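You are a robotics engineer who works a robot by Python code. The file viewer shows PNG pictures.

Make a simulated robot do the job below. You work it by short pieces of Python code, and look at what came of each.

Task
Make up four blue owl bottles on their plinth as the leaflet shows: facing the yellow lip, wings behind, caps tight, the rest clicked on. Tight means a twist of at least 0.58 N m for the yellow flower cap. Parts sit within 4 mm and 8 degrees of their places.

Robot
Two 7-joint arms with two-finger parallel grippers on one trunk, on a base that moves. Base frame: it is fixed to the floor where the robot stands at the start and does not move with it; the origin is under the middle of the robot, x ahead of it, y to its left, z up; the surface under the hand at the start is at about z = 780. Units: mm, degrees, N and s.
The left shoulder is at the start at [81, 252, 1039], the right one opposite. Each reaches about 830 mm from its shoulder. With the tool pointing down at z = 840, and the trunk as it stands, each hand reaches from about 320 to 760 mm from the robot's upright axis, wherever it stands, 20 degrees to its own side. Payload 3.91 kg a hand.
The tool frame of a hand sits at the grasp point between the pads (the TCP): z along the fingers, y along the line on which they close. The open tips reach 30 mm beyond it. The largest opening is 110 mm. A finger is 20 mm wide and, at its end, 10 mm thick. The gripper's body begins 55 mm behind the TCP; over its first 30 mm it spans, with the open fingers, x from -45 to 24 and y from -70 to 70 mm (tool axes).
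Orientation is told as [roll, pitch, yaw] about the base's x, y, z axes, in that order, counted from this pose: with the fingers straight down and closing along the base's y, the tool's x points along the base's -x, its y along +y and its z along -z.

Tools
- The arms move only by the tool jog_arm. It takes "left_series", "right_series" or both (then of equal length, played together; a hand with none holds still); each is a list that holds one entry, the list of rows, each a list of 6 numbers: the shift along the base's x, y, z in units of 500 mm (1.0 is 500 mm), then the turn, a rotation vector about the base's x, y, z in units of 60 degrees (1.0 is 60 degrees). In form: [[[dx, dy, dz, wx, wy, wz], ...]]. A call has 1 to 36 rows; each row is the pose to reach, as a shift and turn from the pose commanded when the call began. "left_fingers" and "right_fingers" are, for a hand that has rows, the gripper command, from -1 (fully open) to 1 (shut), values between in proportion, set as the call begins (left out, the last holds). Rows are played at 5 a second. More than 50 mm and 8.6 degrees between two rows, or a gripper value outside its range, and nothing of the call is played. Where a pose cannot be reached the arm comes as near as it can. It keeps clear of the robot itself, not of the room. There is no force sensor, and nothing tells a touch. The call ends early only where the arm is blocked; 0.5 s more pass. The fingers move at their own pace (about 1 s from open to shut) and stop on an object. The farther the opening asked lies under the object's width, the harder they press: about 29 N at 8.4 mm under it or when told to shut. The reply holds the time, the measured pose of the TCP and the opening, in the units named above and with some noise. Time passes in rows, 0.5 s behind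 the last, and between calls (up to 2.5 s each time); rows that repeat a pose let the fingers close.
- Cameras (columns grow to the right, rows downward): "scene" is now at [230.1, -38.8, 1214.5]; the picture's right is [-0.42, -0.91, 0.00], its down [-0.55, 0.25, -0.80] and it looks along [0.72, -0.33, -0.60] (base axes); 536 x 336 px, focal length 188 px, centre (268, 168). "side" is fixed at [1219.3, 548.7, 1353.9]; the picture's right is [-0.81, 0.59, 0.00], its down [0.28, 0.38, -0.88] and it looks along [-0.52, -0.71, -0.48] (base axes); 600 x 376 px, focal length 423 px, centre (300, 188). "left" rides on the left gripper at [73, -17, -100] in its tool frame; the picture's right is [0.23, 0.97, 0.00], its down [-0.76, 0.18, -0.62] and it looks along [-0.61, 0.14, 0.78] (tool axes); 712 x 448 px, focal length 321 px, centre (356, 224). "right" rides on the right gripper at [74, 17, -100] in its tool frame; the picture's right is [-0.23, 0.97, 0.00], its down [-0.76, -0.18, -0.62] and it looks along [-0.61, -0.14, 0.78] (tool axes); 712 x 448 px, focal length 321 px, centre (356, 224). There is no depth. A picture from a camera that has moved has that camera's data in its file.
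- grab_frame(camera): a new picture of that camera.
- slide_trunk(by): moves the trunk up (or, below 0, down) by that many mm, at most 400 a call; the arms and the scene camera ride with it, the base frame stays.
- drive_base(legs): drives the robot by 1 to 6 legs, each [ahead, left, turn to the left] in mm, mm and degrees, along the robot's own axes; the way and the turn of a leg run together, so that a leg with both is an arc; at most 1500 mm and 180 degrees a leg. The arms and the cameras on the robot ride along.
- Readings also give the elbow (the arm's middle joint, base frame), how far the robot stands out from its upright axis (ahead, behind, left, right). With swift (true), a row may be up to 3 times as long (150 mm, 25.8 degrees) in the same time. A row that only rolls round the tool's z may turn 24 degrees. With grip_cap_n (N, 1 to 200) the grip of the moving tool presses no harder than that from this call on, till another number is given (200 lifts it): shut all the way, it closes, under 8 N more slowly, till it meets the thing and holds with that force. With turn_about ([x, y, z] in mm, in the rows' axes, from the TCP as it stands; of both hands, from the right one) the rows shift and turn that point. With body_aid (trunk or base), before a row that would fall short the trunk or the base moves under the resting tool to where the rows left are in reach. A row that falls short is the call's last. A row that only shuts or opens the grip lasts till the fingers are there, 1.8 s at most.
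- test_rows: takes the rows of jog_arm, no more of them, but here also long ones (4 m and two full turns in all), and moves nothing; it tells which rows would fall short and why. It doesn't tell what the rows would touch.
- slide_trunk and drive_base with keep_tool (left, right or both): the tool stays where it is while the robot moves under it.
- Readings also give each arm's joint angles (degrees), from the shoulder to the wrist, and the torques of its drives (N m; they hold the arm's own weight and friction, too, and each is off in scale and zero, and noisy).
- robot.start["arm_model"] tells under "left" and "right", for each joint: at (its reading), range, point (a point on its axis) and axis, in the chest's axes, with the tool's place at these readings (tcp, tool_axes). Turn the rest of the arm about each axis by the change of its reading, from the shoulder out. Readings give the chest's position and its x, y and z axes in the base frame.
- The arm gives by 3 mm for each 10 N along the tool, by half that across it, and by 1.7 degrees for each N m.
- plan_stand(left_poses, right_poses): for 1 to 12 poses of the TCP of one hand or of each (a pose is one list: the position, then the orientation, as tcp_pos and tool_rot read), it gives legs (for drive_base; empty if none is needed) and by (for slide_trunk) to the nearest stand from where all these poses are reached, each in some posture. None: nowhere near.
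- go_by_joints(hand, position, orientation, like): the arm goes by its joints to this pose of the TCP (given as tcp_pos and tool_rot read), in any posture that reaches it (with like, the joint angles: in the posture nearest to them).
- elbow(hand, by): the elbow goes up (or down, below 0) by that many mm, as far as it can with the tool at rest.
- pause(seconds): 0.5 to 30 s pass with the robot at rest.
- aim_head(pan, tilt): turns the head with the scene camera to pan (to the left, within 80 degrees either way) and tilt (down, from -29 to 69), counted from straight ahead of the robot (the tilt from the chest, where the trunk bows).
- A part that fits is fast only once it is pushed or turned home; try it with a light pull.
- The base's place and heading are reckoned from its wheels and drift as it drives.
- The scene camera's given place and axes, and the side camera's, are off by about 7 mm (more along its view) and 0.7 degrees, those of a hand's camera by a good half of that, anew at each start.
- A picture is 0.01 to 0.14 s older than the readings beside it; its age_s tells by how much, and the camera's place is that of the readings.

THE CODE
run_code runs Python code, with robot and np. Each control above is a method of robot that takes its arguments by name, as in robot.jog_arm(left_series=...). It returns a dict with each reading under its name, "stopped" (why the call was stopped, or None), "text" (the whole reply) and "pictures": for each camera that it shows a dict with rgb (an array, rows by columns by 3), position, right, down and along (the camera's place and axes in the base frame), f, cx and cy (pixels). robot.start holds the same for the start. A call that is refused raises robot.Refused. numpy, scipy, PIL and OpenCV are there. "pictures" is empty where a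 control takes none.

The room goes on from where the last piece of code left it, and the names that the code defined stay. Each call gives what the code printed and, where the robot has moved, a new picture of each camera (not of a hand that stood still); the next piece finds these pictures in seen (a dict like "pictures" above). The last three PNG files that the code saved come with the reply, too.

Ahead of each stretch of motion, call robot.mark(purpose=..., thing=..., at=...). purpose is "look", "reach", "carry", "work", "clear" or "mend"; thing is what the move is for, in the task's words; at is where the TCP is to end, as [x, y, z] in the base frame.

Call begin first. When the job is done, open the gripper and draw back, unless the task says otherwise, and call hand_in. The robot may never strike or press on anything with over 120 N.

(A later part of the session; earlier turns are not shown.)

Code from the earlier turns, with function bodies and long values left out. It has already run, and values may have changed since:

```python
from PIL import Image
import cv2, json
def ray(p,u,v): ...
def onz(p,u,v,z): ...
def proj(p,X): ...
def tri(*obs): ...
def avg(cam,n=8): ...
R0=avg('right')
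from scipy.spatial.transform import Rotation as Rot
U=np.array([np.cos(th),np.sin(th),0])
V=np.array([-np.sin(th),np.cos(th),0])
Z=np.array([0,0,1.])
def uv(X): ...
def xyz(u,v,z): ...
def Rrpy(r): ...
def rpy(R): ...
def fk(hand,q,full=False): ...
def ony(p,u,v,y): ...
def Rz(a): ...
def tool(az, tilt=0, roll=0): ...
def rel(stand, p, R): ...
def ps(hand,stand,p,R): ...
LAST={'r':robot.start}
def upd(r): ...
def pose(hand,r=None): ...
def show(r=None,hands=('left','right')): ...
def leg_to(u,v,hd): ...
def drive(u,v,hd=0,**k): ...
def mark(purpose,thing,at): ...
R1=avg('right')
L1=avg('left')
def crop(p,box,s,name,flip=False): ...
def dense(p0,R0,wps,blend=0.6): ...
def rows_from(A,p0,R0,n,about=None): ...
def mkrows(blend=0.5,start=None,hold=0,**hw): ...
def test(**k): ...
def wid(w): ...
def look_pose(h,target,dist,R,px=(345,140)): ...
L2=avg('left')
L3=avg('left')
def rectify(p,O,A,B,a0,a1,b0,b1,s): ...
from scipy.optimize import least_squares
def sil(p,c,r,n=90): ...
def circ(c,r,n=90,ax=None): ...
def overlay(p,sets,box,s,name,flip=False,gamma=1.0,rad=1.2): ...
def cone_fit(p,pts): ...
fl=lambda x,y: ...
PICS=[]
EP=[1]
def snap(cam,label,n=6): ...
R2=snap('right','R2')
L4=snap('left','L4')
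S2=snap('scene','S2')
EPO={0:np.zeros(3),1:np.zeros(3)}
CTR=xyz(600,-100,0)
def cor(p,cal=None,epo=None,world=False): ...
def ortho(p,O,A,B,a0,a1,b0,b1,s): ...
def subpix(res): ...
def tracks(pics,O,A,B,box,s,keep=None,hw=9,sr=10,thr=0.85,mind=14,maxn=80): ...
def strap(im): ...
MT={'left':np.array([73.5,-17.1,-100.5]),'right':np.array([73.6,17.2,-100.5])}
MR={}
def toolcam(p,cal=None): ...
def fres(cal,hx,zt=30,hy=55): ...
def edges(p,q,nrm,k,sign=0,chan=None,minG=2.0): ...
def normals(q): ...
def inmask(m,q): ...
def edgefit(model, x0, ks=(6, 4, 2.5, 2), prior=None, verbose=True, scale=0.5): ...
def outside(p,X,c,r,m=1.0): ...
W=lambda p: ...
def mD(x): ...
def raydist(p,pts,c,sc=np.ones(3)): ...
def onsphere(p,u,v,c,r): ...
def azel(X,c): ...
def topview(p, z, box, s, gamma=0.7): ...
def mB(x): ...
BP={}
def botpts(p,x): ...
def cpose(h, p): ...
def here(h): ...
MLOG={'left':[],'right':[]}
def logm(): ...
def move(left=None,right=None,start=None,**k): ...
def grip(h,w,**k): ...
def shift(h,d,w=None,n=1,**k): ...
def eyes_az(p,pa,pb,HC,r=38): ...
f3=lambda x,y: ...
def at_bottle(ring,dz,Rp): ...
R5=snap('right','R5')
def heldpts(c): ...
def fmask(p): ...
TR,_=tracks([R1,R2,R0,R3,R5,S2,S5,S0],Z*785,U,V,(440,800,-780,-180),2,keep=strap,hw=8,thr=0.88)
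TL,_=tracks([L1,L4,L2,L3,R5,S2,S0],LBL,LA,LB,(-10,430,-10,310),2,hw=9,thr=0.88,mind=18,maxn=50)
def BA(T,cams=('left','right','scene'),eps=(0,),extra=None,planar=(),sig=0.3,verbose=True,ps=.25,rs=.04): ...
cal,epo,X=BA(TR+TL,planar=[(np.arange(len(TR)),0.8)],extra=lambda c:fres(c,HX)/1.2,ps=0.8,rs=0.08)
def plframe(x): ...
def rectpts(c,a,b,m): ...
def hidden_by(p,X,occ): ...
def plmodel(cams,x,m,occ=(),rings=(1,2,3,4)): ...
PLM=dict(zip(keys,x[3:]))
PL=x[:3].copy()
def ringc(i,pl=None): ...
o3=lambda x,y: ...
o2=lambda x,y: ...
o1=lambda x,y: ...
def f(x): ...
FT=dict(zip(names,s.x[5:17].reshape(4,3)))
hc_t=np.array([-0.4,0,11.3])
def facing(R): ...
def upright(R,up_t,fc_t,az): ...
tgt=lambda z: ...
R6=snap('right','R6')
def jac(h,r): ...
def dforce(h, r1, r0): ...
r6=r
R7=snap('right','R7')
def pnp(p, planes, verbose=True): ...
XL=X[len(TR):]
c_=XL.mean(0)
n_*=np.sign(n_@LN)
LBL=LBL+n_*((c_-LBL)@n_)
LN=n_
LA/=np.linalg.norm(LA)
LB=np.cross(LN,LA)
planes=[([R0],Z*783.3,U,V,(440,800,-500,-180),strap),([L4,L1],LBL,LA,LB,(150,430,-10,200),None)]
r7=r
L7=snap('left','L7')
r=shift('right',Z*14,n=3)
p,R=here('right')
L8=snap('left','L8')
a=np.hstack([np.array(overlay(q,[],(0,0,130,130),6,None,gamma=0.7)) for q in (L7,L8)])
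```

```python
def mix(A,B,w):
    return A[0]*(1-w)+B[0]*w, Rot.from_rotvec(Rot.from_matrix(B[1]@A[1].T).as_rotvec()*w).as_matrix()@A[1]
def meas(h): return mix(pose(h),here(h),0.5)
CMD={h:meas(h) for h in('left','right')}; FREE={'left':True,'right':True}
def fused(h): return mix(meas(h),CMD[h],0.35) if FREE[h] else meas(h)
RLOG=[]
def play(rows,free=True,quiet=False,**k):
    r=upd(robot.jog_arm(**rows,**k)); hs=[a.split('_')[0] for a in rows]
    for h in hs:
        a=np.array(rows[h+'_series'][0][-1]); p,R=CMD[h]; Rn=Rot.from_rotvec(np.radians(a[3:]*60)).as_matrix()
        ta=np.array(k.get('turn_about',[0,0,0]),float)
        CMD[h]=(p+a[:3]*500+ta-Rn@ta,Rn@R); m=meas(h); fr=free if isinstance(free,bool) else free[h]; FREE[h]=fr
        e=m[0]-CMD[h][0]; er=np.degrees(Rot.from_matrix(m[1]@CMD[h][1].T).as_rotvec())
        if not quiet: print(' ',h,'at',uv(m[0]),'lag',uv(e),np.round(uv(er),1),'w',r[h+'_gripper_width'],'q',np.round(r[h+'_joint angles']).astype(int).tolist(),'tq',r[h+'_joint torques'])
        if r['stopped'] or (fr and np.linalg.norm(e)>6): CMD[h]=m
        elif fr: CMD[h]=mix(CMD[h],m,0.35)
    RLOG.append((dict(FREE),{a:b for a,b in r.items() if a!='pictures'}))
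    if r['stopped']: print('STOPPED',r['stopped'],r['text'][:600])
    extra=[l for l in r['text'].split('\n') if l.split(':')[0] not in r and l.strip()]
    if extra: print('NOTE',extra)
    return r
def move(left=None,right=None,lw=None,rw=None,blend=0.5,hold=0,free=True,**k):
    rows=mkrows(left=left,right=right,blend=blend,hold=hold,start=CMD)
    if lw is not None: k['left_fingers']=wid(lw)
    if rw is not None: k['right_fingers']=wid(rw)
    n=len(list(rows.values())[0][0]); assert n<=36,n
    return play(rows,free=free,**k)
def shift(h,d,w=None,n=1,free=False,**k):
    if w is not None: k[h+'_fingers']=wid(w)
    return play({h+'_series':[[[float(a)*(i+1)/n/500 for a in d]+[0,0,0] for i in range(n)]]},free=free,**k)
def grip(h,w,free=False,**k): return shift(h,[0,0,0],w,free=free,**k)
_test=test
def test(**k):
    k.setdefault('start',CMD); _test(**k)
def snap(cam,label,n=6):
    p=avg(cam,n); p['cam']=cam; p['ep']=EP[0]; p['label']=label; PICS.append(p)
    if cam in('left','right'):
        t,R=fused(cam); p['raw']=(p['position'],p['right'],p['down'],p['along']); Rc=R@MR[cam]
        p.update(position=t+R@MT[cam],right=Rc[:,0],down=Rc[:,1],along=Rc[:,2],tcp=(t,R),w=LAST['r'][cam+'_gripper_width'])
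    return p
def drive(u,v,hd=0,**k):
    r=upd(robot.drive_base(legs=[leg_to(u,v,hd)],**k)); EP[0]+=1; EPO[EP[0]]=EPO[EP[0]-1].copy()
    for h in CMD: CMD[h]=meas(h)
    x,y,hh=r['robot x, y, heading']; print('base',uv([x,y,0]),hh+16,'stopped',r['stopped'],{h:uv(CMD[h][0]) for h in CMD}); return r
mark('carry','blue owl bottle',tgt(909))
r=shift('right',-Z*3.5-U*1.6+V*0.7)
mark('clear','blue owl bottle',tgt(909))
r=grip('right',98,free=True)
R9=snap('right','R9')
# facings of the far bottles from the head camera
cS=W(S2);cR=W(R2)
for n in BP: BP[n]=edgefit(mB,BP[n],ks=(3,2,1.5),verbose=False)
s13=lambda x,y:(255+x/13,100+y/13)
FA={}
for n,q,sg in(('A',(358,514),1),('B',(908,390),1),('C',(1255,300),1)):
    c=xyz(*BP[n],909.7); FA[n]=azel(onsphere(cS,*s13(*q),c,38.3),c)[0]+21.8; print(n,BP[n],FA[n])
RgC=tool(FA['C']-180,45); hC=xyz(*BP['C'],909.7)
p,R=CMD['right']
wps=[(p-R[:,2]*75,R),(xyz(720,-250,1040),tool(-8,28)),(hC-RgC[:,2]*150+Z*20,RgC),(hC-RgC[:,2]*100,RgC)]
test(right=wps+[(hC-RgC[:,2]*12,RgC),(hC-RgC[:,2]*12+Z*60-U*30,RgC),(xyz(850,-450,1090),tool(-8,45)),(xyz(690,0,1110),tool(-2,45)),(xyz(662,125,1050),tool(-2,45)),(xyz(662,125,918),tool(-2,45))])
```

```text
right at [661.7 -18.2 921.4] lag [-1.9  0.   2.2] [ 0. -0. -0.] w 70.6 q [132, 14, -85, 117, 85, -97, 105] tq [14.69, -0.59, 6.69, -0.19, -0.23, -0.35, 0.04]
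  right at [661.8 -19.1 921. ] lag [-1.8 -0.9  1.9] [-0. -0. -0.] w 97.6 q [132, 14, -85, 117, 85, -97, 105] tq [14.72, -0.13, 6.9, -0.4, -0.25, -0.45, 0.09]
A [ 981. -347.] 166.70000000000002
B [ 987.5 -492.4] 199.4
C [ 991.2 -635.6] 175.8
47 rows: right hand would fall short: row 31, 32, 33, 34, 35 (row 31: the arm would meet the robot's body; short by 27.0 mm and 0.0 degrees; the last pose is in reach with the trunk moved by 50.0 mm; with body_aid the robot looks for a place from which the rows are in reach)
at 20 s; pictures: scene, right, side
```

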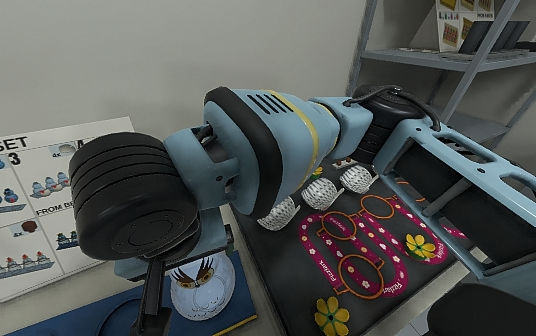

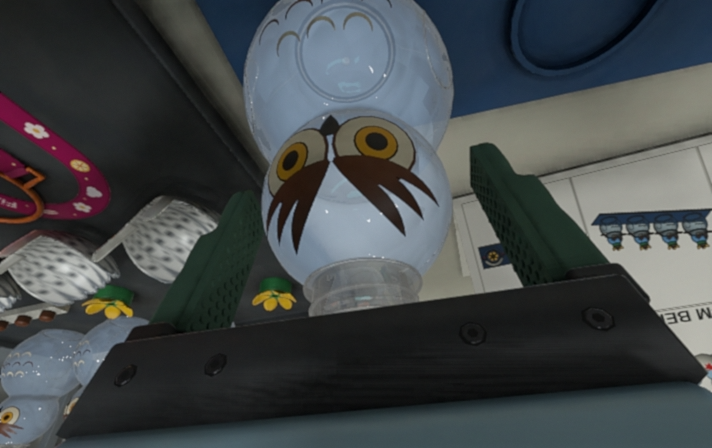

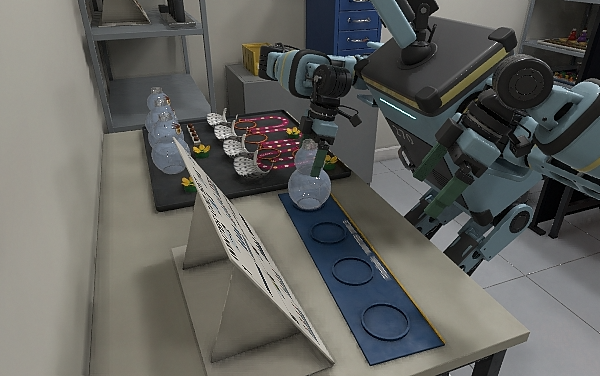

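```python
def facepts(c,az):
    B=Rz(az-180-16); return {(n,sg):c+B@(FT[n]*[1,sg,1]) for n in FT for sg in(1,-1)}
def pupils(p,c,az):
    out={}
    g=cv2.GaussianBlur(np.asarray(p['rgb']).astype(np.float32),(0,0),0.6)
    for sg in(1,-1):
        X=facepts(c,az)[('eye',sg)]; d=p['position']-X; L=np.linalg.norm(d)
        if (X-c)@d/L/38<0.25: continue
        q=proj(p,X); rad=6.2*p['f']/((X-p['position'])@p['along'])
        for it in range(4):
            k=int(rad*(2.2 if it==0 else 1.4))+2; x0,y0=int(q[0])-k,int(q[1])-k
            if x0<0 or y0<0 or x0+2*k>=g.shape[1] or y0+2*k>=g.shape[0]: q=None;break
            s=g[y0:y0+2*k+1,x0:x0+2*k+1]; ir=((s[...,1]-s[...,2])/(s[...,1]+s[...,2]+12)>0.42)&(s[...,1]>0.6*s[...,0])&(s[...,1]>35)
            if ir.sum()<6: q=None;break
            hull=np.zeros(ir.shape,np.uint8); cv2.fillConvexPoly(hull,cv2.convexHull(np.argwhere(ir)[:,::-1].astype(np.int32)),1)
            lv=np.median(s[...,0][ir]); w=np.clip(0.75*lv-s[...,0],0,None)*cv2.erode(hull,np.ones((3,3),np.uint8))
            n_,lab=cv2.connectedComponents((w>0.15*lv).astype(np.uint8))
            if n_<2: q=None;break
            cen=np.argwhere(hull).mean(0); best=min(range(1,n_),key=lambda i:np.linalg.norm(np.argwhere(lab==i).mean(0)-cen))
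            w=w*cv2.dilate((lab==best).astype(np.uint8),np.ones((3,3),np.uint8))
            yy,xx=np.indices(w.shape); q=np.array([x0+(w*xx).sum()/w.sum()+.5,y0+(w*yy).sum()/w.sum()+.5])
        if q is not None: out[sg]=q
    return out
def bottlefit(cams,x0,zb=782.7,ks=(6,4,2.5,2),name='a.png',s=3,occ=()):
    # x = u, v of an upright bottle; then its facing from the pupils
    def md(x):
        b=xyz(x[0],x[1],zb+50.8);h=xyz(x[0],x[1],zb+127);out=[]
        for p in cams:
            Xb=sil(p,b,55.6);Xh=sil(p,h,38);m=cv2.erode(fmask({k:v for k,v in p.items() if k!='hide'}),np.ones((5,5),np.uint8))
            out.append((p,Xb,outside(p,Xb,h,38,2)&(Xb[:,2]>zb+24)&inmask(m,proj(p,Xb))&hidden_by(p,Xb,occ),dict(chan=(-.6,0,1.0),sign=-1,minG=1.0)))
            out.append((p,Xh,outside(p,Xh,b,55.6,2)&outside(p,Xh,h+Z*42,25)&inmask(m,proj(p,Xh))&hidden_by(p,Xh,occ),dict(chan=(-.6,0,1.0),sign=-1,minG=1.0)))
        return out
    def md2(x): return [(a,b,c,{}) for a,b,c,d in md(x)]
    x=edgefit(md,x0[:2],ks=ks[:-1],verbose=False); x=edgefit(md2,x,ks=(2,1.5)); c=xyz(x[0],x[1],zb+127); az=x0[2]
    for it in range(2):
        E=[(p,sg,q) for p in cams for sg,q in pupils(p,c,az).items()]
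        if not E: break
        so=least_squares(lambda a:np.concatenate([proj(p,facepts(c,a[0])[('eye',sg)])-q for p,sg,q in E]),[az]); az=so.x[0]
    if E: print('eyes',len(E),np.round(so.fun,1))
    if name:
        ims=[]
        for p in cams:
            P_=[sil(p,c-Z*76.2,55.6,50),sil(p,c,38,40),circ(c+Z*48,18,24),np.array(list(facepts(c,az).values()))]; q=proj(p,np.vstack(P_))
            lo=np.maximum(q.min(0)-10,0);hi=np.minimum(q.max(0)+10,p['rgb'].shape[1::-1]); bx=(int(lo[0]),int(lo[1]),int(hi[0]),int(hi[1]))
            im=overlay(p,P_+[np.array([q for pp,sg,q in E if pp is p]).reshape(-1,2)],bx,700/(bx[3]-bx[1]),None,p['cam'] in('left','right'),rad=1.5); ims.append(np.array(im.resize((im.width,700))))
        Image.fromarray(np.hstack(ims)).save(name)
    return np.r_[x,az]
print(bottlefit([W(R9)],[666,-18,178],zb=782.2))
hB=xyz(*BP['B'],909.7)
for t in (28,33):
    RgB=tool(FA['B']-180-5,t)
    wps=[(p-R[:,2]*75,R),(xyz(720,-230,1035),tool(4,22)),(hB-RgB[:,2]*100,RgB)]
    test(right=wps+[(hB-RgB[:,2]*12,RgB),(hB-RgB[:,2]*12+Z*70-U*30,RgB),(xyz(840,-350,1040),tool(5,t)),(xyz(790,0,1040),tool(-7,t)),(xyz(720,125,1000),tool(-7,t)),(xyz(665,125,950),tool(-7,t)),(xyz(665,125,918),tool(-7,t))])
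```

```text
fit n 64 med 0.96 inl 0.38
eyes 2 [1.2 6.4 0.6 5. ]
[665.1 -20.7 177.4]
40 rows: right hand would fall short: row 33, 34 (row 33: the arm would meet the robot's body; short by 25.0 mm and 0.0 degrees; another posture of the arm reaches the last pose; with body_aid the robot looks for a place from which the rows are in reach)
39 rows: right hand would fall short: row 33, 34 (row 33: the arm would meet the robot's body; short by 27.0 mm and 0.0 degrees; the last pose is in reach with the trunk moved by 50.0 mm; with body_aid the robot looks for a place from which the rows are in reach)
at 20 s; pictures: scene, side, a.png
```

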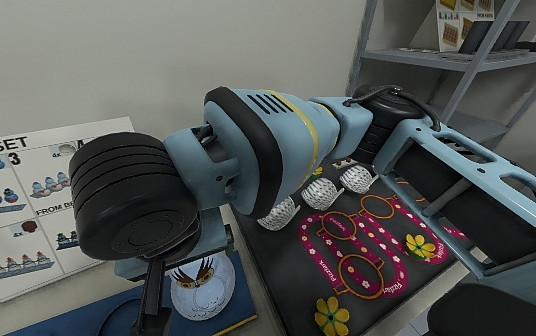

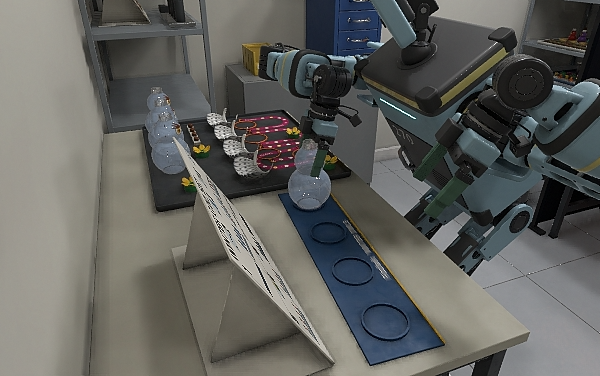

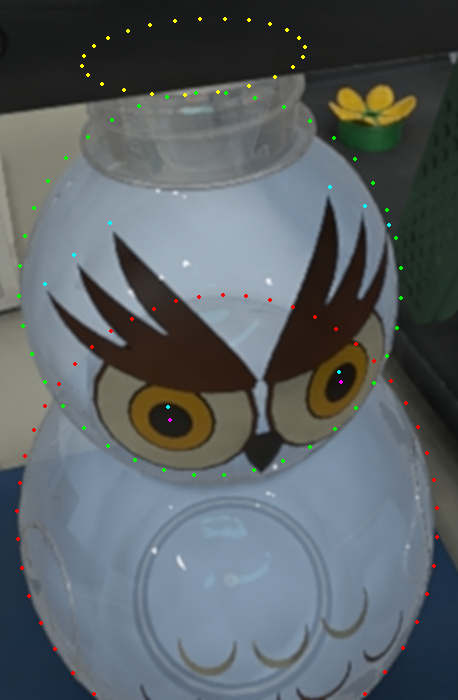

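```python
p,R=CMD['right']
RgC=tool(FA['C']-180,45); hC=xyz(*BP['C'],909.7)
wps=[(p-R[:,2]*85,R),(xyz(720,-250,1045),tool(-4,26)),(hC-RgC[:,2]*165+Z*10,RgC),(hC-RgC[:,2]*105,RgC)]
mark('reach','blue owl bottle',wps[-1][0])
r=move(right=wps,blend=0.7)
R10=snap('right','R10');S10=snap('scene','S10');L10=snap('left','L10')
print(bottlefit([W(R10),W(S10)],[*BP['C'],FA['C']]))
print(bottlefit([W(L10),W(S10)],[666,-18,178],zb=781.5,name='b.png'))
```

```text
right at [ 916.4 -627.2  984.2] lag [-0.8  3.   0.3] [ 0.  -0.2  0.2] w 97.6 q [122, 67, -72, 64, 82, -59, 0] tq [14.5, 0.12, 6.24, 3.41, 0.02, 0.63, 0.12]
fit n 153 med 0.39 inl 0.72
eyes 2 [-0.5  0.7  0.8  0.2]
[ 992.4 -637.2  176.9]
fit n 131 med 0.25 inl 0.85
[665.2 -19.1 178. ]
at 25 s; pictures: scene, right, side, a.png, b.png
```

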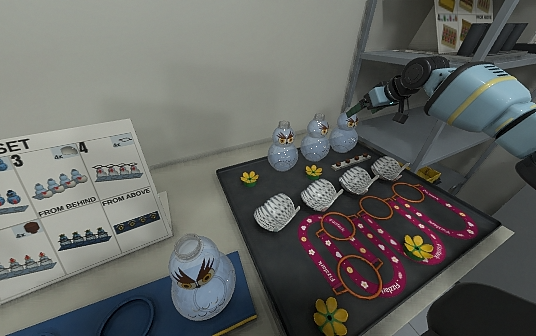

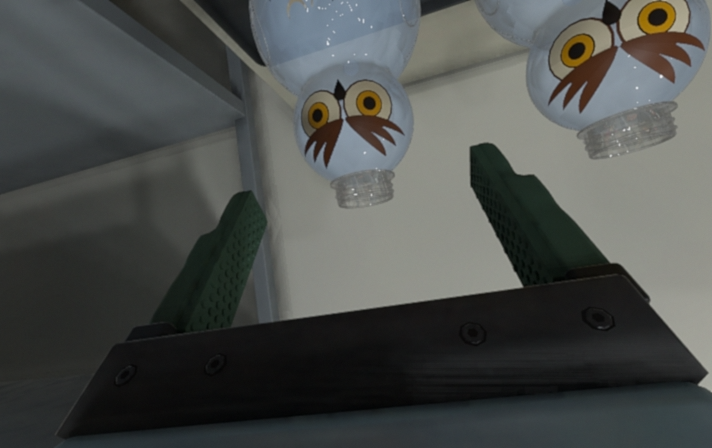

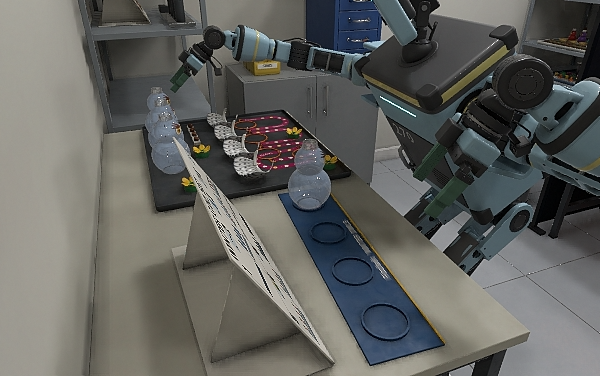

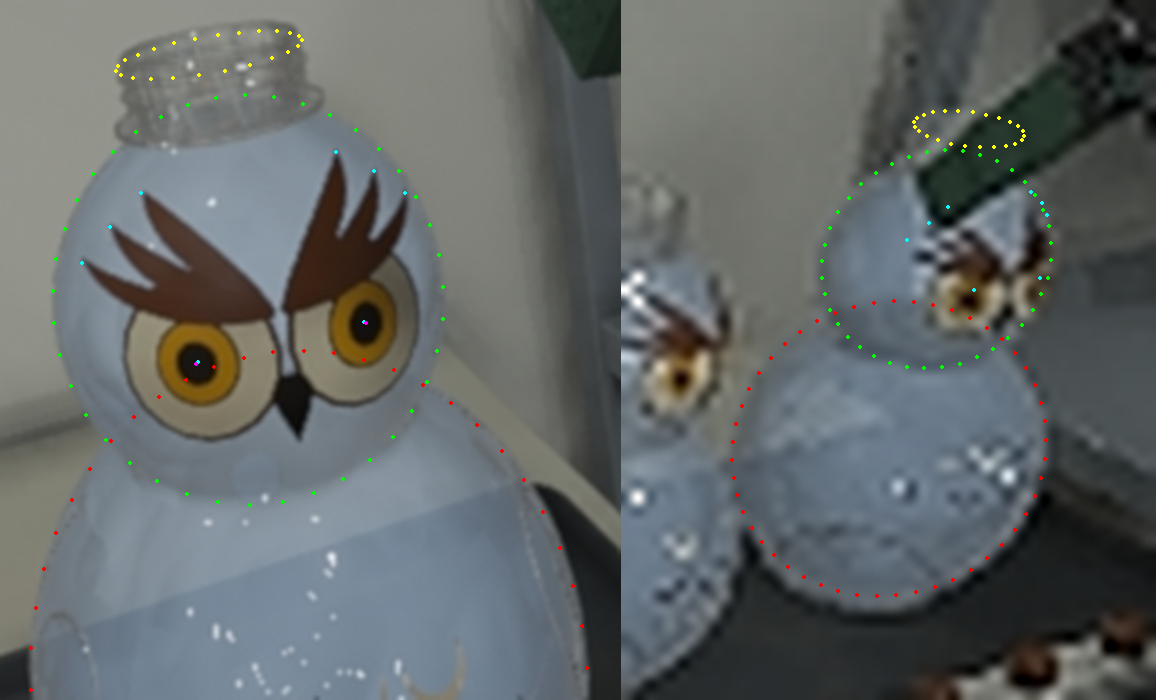

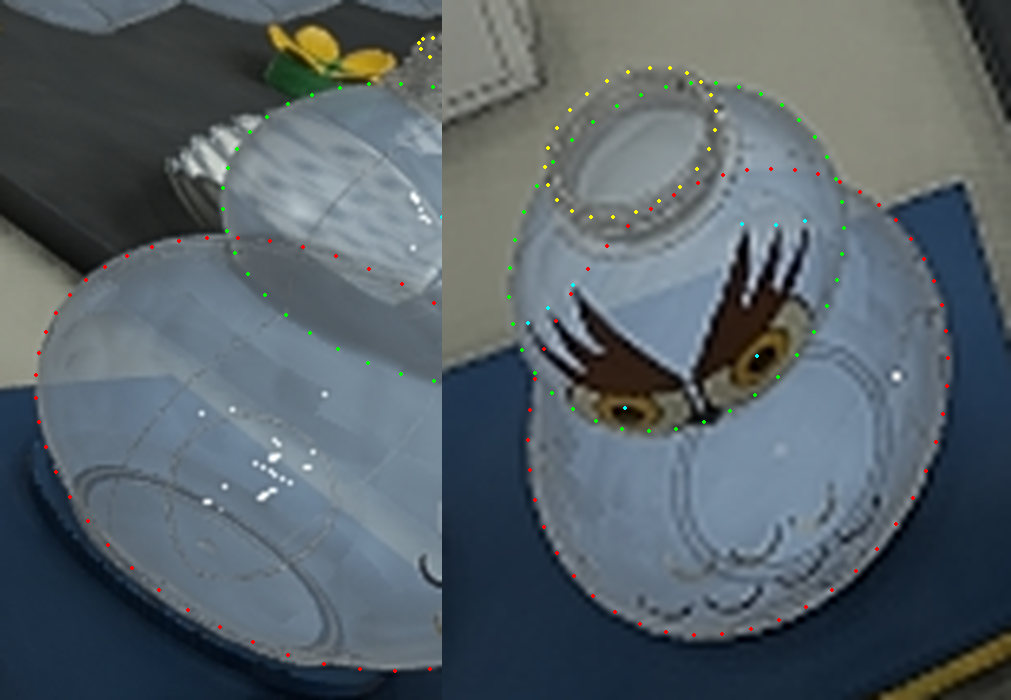

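```python
xB=bottlefit([W(R10),W(S10)],[*BP['B'],FA['B']],name=None); print(xB)
xC=bottlefit([W(R10)],[992.4,-637.2,176.9],name=None); print(xC)
xC=np.array([992.4,-637.2,176.9]); hC=xyz(xC[0],xC[1],909.7); RgC=tool(xC[2]-180,45); g=hC-RgC[:,2]*12
mark('reach','blue owl bottle',g)
r=move(right=[(g-RgC[:,2]*40,RgC),(g,RgC,22)])
R11=snap('right','R11')
x=bottlefit([W(R11)],xC); print(x); p,R=R11['tcp']; print(R.T@(xyz(x[0],x[1],909.7)-p))
```

```text
fit n 126 med 0.54 inl 0.69
eyes 1 [0.8 1.4]
[ 989.  -494.4  201.8]
fit n 70 med 0.45 inl 0.73
eyes 2 [-0.5  0.5  0.7  0.1]
[ 992.2 -637.2  176.8]
  right at [ 982.  -635.6  919.4] lag [-2.   1.1  1.2] [ 0.1 -0.1  0. ] w 97.6 q [119, 50, -72, 34, 90, -52, -18] tq [17.66, -0.51, 4.37, 2.97, 0.41, 0.46, 0.06]
fit n 68 med 0.51 inl 0.62
eyes 2 [-0.9 -0.3  0.9 -0.8]
[ 992.7 -636.9  177. ]
[-0.6 -0.5 14. ]
at 27 s; pictures: scene, right, side, a.png
```

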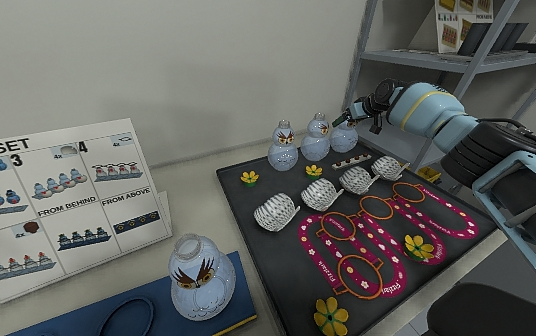

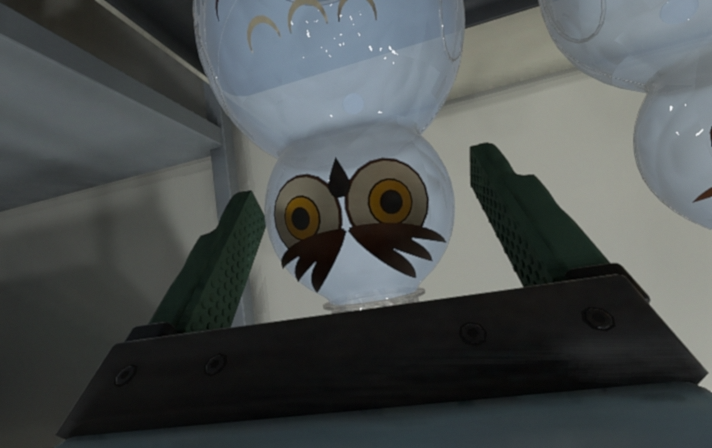

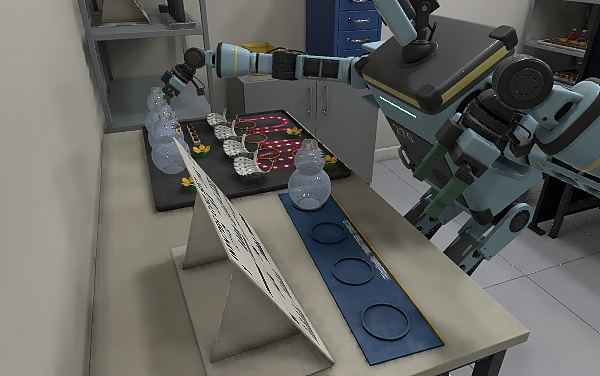

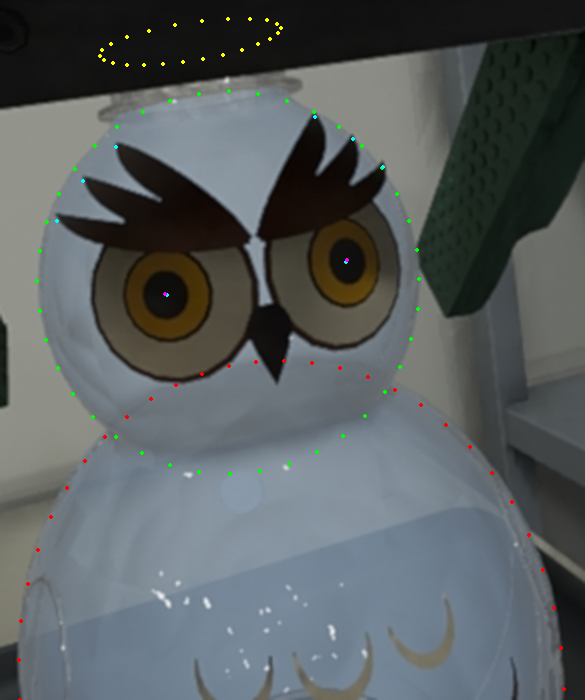

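```python
def held_bottle(x,pic,zb=782.7):
    p,R=pic['tcp']; hc=R.T@(xyz(x[0],x[1],zb+127)-p); hc[1]=0
    return dict(hc=hc,up=R.T@Z,fc=R.T@Rz(x[2])@U)
HB=held_bottle(x,R11)
r=grip('right',0,free=True)
R12=snap('right','R12')
def base_uv():
    x,y,h=LAST['r']['robot x, y, heading']; return uv([x,y,0])[:2],h+16
def back(stand,wps):
    # poses meant for another stand, as the robot would have them where it stands now
    b,h=base_uv(); B=Rz(h-(stand[2] if len(stand)>2 else 0)); o0=xyz(b[0],b[1],0); o1=xyz(stand[0],stand[1],0)
    return [(B@(w[0]-o1)+o0,B@w[1])+tuple(w[2:]) for w in wps]
p,R=CMD['right']; Rp=upright(R,HB['up'],HB['fc'],180+PL[2])
tg=lambda c,z:c*[1,1,0]+Z*z-Rp@HB['hc']
out=[(p+Z*45-U*25,R,30),(xyz(870,-560,1025),R),(xyz(835,-400,1035),Rp)]
inn=[(xyz(790,-30,1035),Rp),(tg(ringc(3),975)+U*25,Rp),(tg(ringc(3),926),Rp,22)]
for st in ((215,190),(230,170),(230,200)):
    test(right=out+back(st,inn+[(tg(ringc(3),905),Rp)]))
```

```text
right at [ 982.  -635.4  919.8] lag [-1.3  1.   1.2] [ 0.1 -0.2  0.2] w 70.9 q [119, 50, -72, 34, 90, -52, -18] tq [17.86, 0.13, 4.69, 2.8, 0.35, 0.58, 0.11]
22 rows: every row is in reach
23 rows: every row is in reach
22 rows: every row is in reach
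at 28 s; pictures: scene, right, side
```

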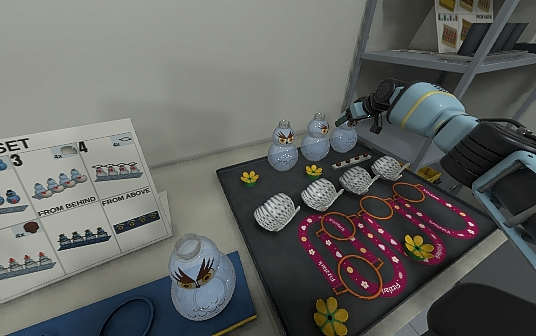

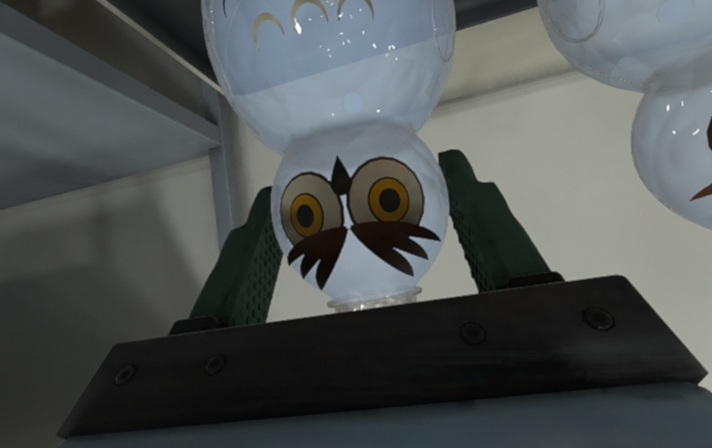

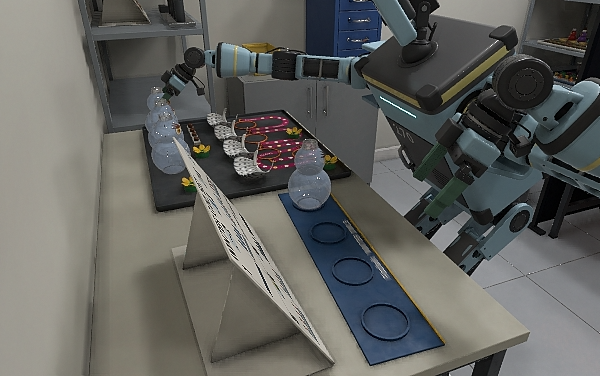

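```python
mark('carry','blue owl bottle',tg(ringc(3),926))
r=move(right=out,blend=0.7)
drive(230,180)
inn=[(xyz(792,-20,1035),Rp),(xyz(770,100,1020),Rp),(tg(ringc(3),965)+U*10,Rp),(tg(ringc(3),930),Rp,22)]
r=move(right=inn,blend=0.7)
R13=snap('right','R13');S13=snap('scene','S13');L13=snap('left','L13')
```

```text
right at [ 834.9 -401.2 1032.2] lag [-0.1 -1.2 -2.8] [-0.   0.2 -0. ] w 70.6 q [131, 70, -77, 111, 69, -76, 45] tq [11.38, -2.27, 7.2, 0.66, -0.56, 0.35, 0.09]
base [233.9 176.6   0. ] 0.09999999999999964 stopped None {'left': array([ 588.1,  581.3, 1038.9]), 'right': array([ 822.7, -201.1, 1032.3])}
  right at [660.6 126.9 940.5] lag [-0.8  1.4  1. ] [ 0.1 -0.   0.3] w 70.6 q [140, 20, -95, 136, 61, -101, 117] tq [12.61, 0.1, 5.8, -1.02, -0.84, -0.79, 0.07]
at 37 s; pictures: scene, right, left, side
```

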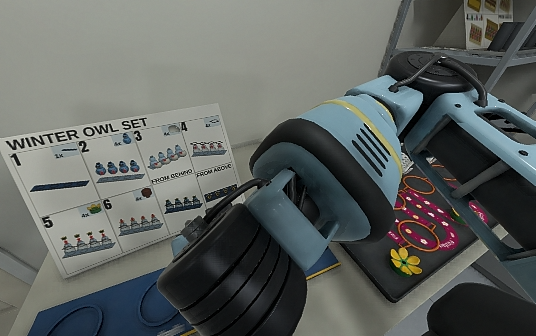

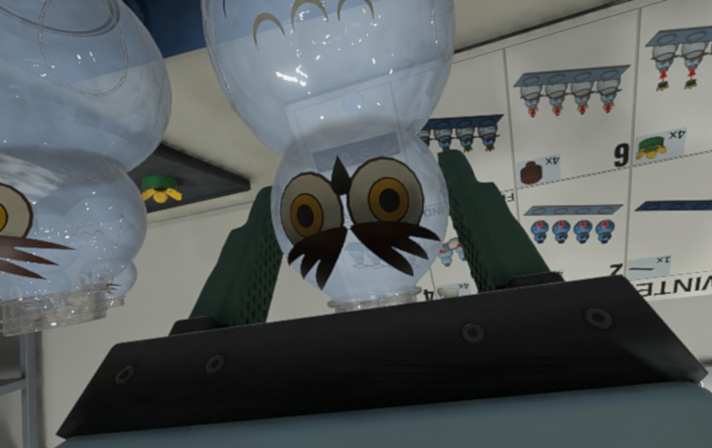

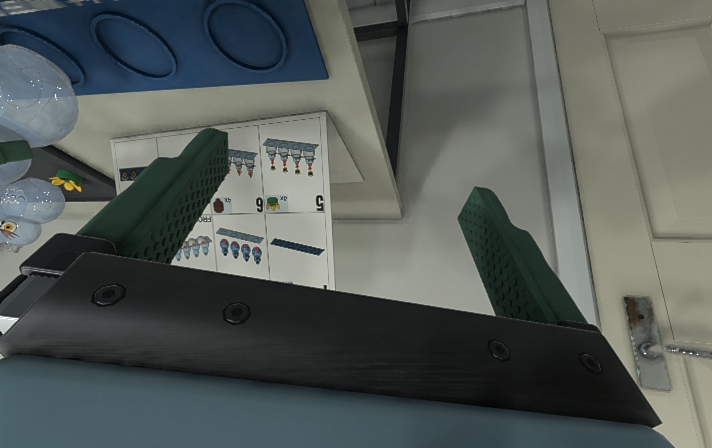

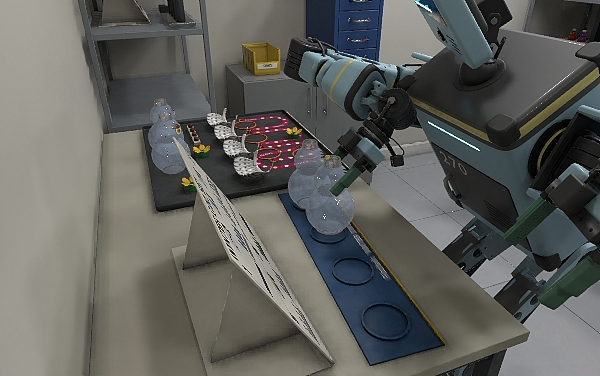

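```python
def toW(p,R=None,ep=None):
    e=EPO[EP[0] if ep is None else ep];B=Rz(e[2]);q=B@(np.asarray(p,float)-CTR)+CTR+np.array([e[0],e[1],0]); return q if R is None else (q,B@R)
def toR(p,R=None):
    e=EPO[EP[0]];B=Rz(-e[2]);q=B@(np.asarray(p,float)-np.array([e[0],e[1],0])-CTR)+CTR; return q if R is None else (q,B@R)
def cmdW(h): return toW(*CMD[h])
def tcpW(p): return toW(*p['tcp'],ep=p['ep'])
def cv_(w): return None if w is None else [toR(a[0],a[1])+tuple(a[2:]) for a in w]
_mv=move
def move(left=None,right=None,**k): return _mv(left=cv_(left),right=cv_(right),**k)
_ts=test
def test(left=None,right=None,**k): return _ts(left=cv_(left),right=cv_(right),**k)
def base_uv():
    x,y,h=LAST['r']['robot x, y, heading']; return uv(toW([x,y,0]))[:2],h+16+EPO[EP[0]][2]
_dr=drive
def drive(u,v,hd=0,**k):
    w=uv(toR(xyz(u,v,0))); return _dr(w[0],w[1],hd-EPO[EP[0]][2],**k)
REFL=[L4,L2,L3]; REFT=[R0,R1]
def matches(p,leaf=True,tray=True,sr=10):
    Xs=[];qs=[]; pl=[]
    if leaf: pl.append((REFL,LBL,LA,LB,(-10,430,-10,310),None))
    if tray: pl.append((REFT,Z*783.3,U,V,(440,800,-780,-180),strap))
    for refs,O,A,B,box,keep in pl:
        for ref in refs:
            T,_=tracks([ref,p],O,A,B,box,1.5,keep=keep,hw=8,thr=0.9,mind=12,maxn=60,sr=sr)
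            for t in T: Xs.append(t['X']);qs.append([q for pp,q in t['obs'] if pp is p][0])
    return np.array(Xs).reshape(-1,3),np.array(qs).reshape(-1,2)
def reloc(pics,occ=(),tray=True,plinth=True,leaf=True,sr=10):
    ep=pics[0]['ep']; n=len(pics)
    def cam(p,x,i):
        epo=dict(EPO);epo[ep]=x[:3]; c=cor(p,None,epo,True); d=x[3+6*i:9+6*i]; B=Rot.from_rotvec(np.radians(d[3:])).as_matrix()
        c.update(position=c['position']+d[:3],right=B@c['right'],down=B@c['down'],along=B@c['along']); return c
    M=[matches(p,leaf,tray,sr) for p in pics]; e0=EPO[ep].copy(); x=np.r_[e0,np.zeros(6*n)]
    for k in (0,3,1.5) if plinth else (0,):
        E=[]
        for i,p in enumerate(pics):
            ee=[]
            if k:
                c=cam(p,x,i)
                for _,X_,keep,kw in plmodel([c],PL,PLM,occ):
                    q=proj(c,X_);nn=normals(q);off,ok,_=edges(c,q,nn,k,**kw);ok&=keep; ee.append((X_[ok],(q+off[:,None]*nn)[ok],nn[ok]))
            E.append([np.vstack(a) for a in zip(*ee)] if ee else None)
        def f(x,split=False):
            r=[]
            for i,p in enumerate(pics):
                c=cam(p,x,i); a=(proj(c,M[i][0])-M[i][1]).ravel()/0.4
                b=((proj(c,E[i][0])-E[i][1])*E[i][2]).sum(1)/0.5 if E[i] else np.zeros(0)
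                if split: print('  ',p['label'],'pts',len(a)//2,np.round(np.median(np.abs(a))*.4,2) if len(a) else '','edges',len(b),np.round(np.median(np.abs(b))*.5,2) if len(b) else '','shift',uv(x[3+6*i:6+6*i]),np.round(uv(x[6+6*i:9+6*i]),2).tolist())
                e=np.r_[a,b]; r.append(np.sign(e)*np.sqrt(2*np.log1p(e*e/2)))
                r.append(x[3+6*i:9+6*i]/np.array([1,1,1,.12,.12,.12]))
            return np.concatenate(r+[(x[:3]-e0)/[20,20,2]])
        x=least_squares(f,x).x
    f(x,True); EPO[ep]=x[:3].copy(); print('epoch',ep,np.round(x[:3],2).tolist(),'base',base_uv())
    return [cam(p,x,i) for i,p in enumerate(pics)]
def tool_of(c):
    # tool pose (world) that belongs to a corrected hand camera
    t=toolcam(c); Rt=np.stack([t['right'],t['down'],t['along']],1); Rc=np.stack([c['right'],c['down'],c['along']],1); R=Rc@Rt.T
    return c['position']-R@t['position'],R
def bocc(c): c=np.asarray(c)*[1,1,0]; return [(c+Z*833,57),(c+Z*909,39)]
R13['hide']=[[(195,0),(460,0),(465,330),(260,330),(255,140)],[(0,0),(175,0),(175,130),(150,330),(0,340)]]
S13['hide']=[[(150,336),(155,270),(170,235),(250,180),(255,135),(330,95),(400,50),(536,40),(536,336),(470,280),(410,150),(400,230),(335,245),(310,290),(300,336)]]
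L13['hide']=[[(0,40),(80,70),(85,140),(60,230),(0,260)]]
cR,cL,cS=reloc([R13,L13,S13],tray=False)
p,R=tool_of(cR); print('foot',uv(p+R@(HB['hc']-HB['up']*127)),'head',uv(p+R@HB['hc']),'ring',uv(ringc(3)))
print(bottlefit([cR],[665.2,-19.1,178],zb=781.5,name=None))
hc=p+R@HB['hc']; overlay(cL,[circ(ringc(3)+Z*788.4,41.2),sil(cL,hc-Z*76.2,55.6),circ(hc-Z*127,35)],(0,0,200,190),6,'a.png',gamma=0.7)
print(pupils(W(R12),xyz(992.7,-636.9,909.7),177),pupils(cR,hc,178))
```

```text
R13 pts 45 0.37 edges 2 0.25 shift [-0.9  0.7 -1. ] [0.07, 0.11, 0.07]
   L13 pts 47 0.15 edges 139 0.15 shift [ 0.8 -0.3 -0.2] [-0.04, 0.04, 0.06]
   S13 pts 113 0.19 edges 54 0.14 shift [ 0.1 -0.4 -0.1] [0.04, -0.03, -0.05]
epoch 2 [0.81, 3.46, 0.07] base (array([233.3, 180. ]), np.float64(0.17473989276510027))
foot [669.4 131.1 802.5] head [669.6 130.8 929.5] ring [671.6 125.2   0. ]
fit n 47 med 0.37 inl 0.68
[664.7 -19.2 178. ]
{1: array([389.6, 200.9]), -1: array([305.2, 216.4])} {1: array([389.8, 200.9]), -1: array([305.7, 216.3])}
at 37 s; pictures: a.png
```

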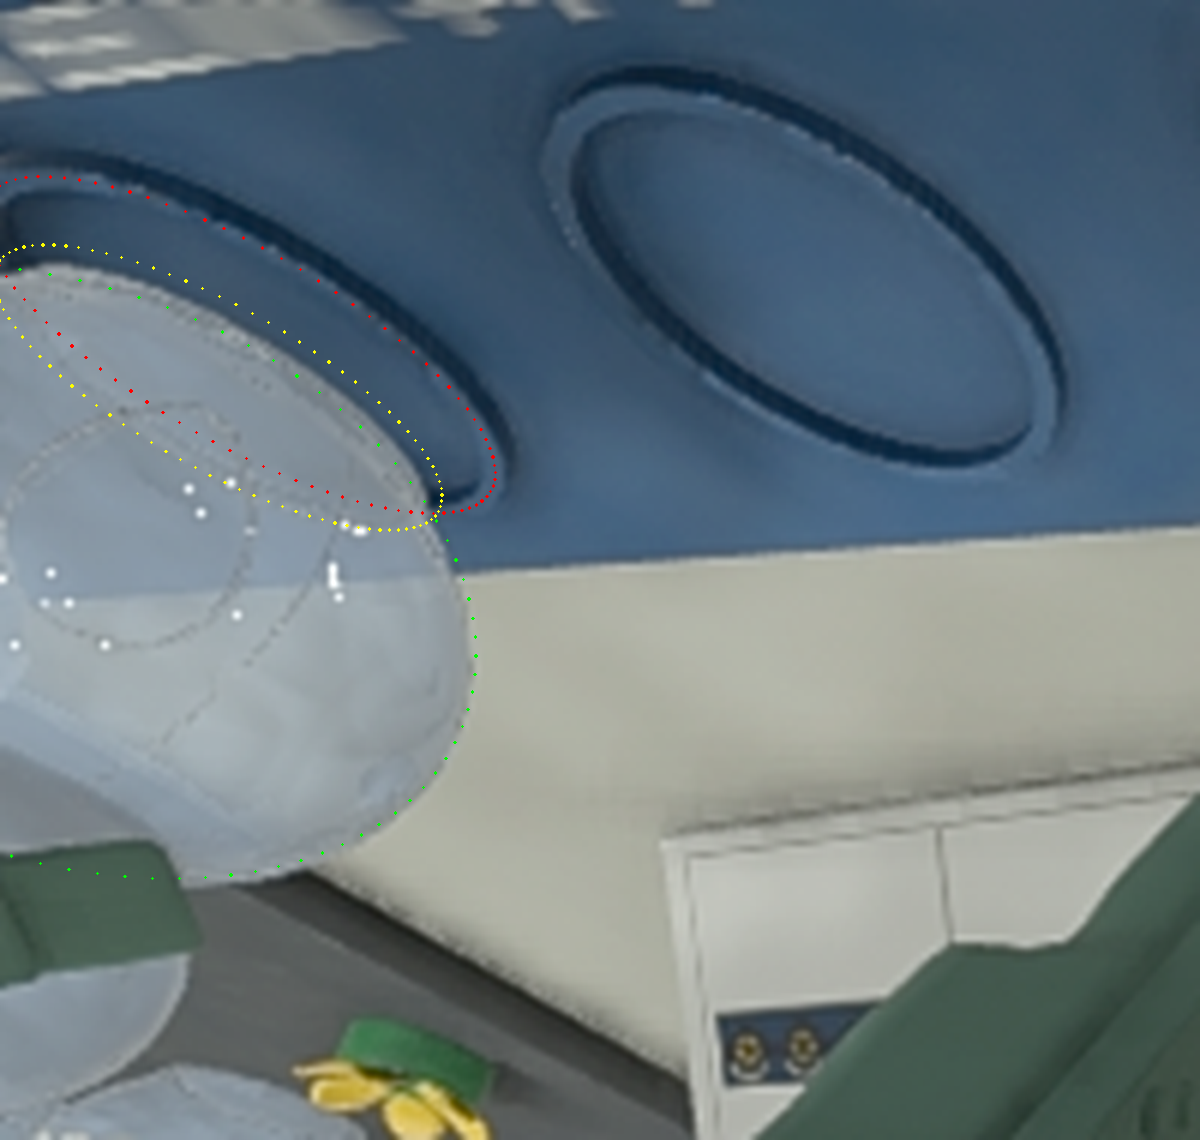

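```python
def rel_to(h,d):
    # waypoint: the commanded pose shifted by d (world)
    p,R=cmdW(h); return p+d,R
def seat_bottle(i,cR):
    p,R=tool_of(cR); ft=p+R@(HB['hc']-HB['up']*127); d=ringc(i)+Z*781.5-ft; dh=d*[1,1,0]
    mark('carry','blue owl bottle',toR(p+d))
    r0=LAST['r']
    r=move(right=[rel_to('right',dh+Z*(792-ft[2]))+(12,),rel_to('right',d-Z*3)+(8,)],blend=0.3,free=False)
    p,R=toW(*meas('right')); print('head',uv(p+R@HB['hc']),'force',dforce('right',r,r0)); return p+R@HB['hc']
h=seat_bottle(3,cR)
```

```text
right at [662.5 119.5 919.3] lag [-0.8 -0.7  3.5] [ 0.1 -0.3  0.1] w 70.6 q [137, 21, -98, 137, 56, -100, 118] tq [9.61, -1.29, 3.58, 0.07, 0.42, 0.2, 0.01]
head [672.4 122.8 909.9] force [-2.1  1.9 -7.9 -0.1  0.2 -0. ]
at 38 s; pictures: scene, right, side
```

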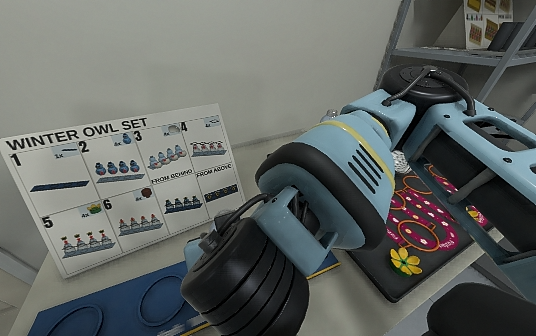

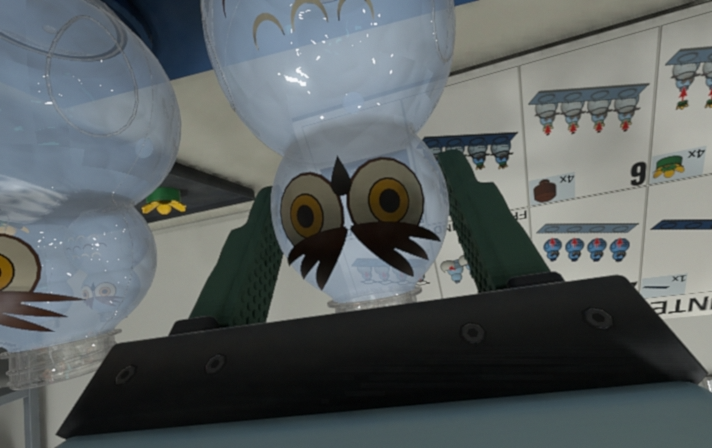

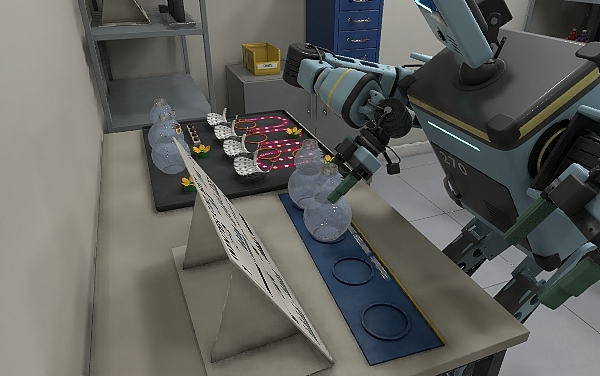

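```python
mark('clear','blue owl bottle',CMD['right'][0])
r=grip('right',98,free=True)
R14=snap('right','R14'); print(bottlefit([W(R14)],[671.6,125.2,178],zb=781.5,name=None))
p,R=cmdW('right'); hA=xyz(*BP['A'],909.7); RgA=tool(FA['A']-180,42)
wps=[(p+Z*70+U*5,R),(xyz(730,60,1030),R),(xyz(830,-200,1030),RgA),(hA-RgA[:,2]*105,RgA)]
test(right=wps+[(hA-RgA[:,2]*12,RgA)])
```

```text
right at [662.4 120.4 916.5] lag [-0.9  0.2  0.7] [ 0.  -0.3  0.1] w 97.7 q [137, 21, -99, 138, 56, -100, 118] tq [12.66, 0.06, 5.57, -0.29, -0.73, -0.74, 0.08]
fit n 74 med 0.85 inl 0.45
eyes 2 [-1.3 -3.1  0.4 -3.3]
[674.8 122.8 177.5]
19 rows: every row is in reach
at 39 s; pictures: scene, right, side
```

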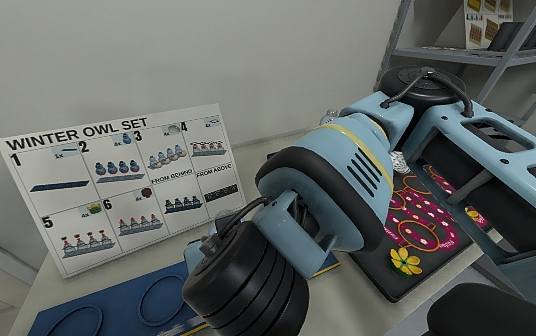

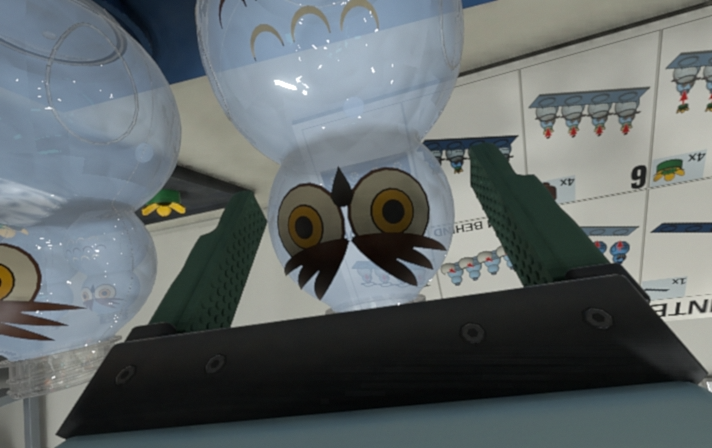

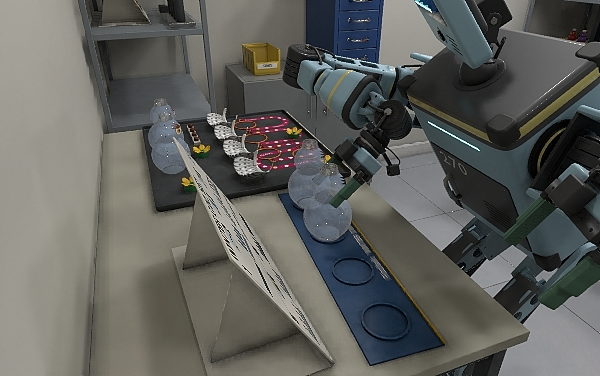

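```python
mark('reach','blue owl bottle',toR(wps[-1][0]))
r=move(right=wps,blend=0.7)
R15=snap('right','R15');S15=snap('scene','S15');L15=snap('left','L15')
xA=bottlefit([W(R15)],[*BP['A'],FA['A']]); print(xA)
print(bottlefit([W(S15),W(L15)],[672,124,178],zb=781.5,name='b.png',occ=bocc(ringc(4))))
```

```text
right at [ 909.3 -333.2  986.3] lag [-3.2  1.6 -1.5] [ 0.2 -0.   0.1] w 97.7 q [137, 64, -94, 79, 73, -62, 32] tq [14.52, -4.36, 7.3, 0.7, -0.36, 0.53, 0.12]
fit n 73 med 0.49 inl 0.64
eyes 2 [-0.3  0.3  0.6  0.4]
[ 983.8 -348.2  167.6]
fit n 132 med 0.2 inl 0.95
[672.8 123.9 178. ]
at 42 s; pictures: scene, right, side, a.png, b.png
```

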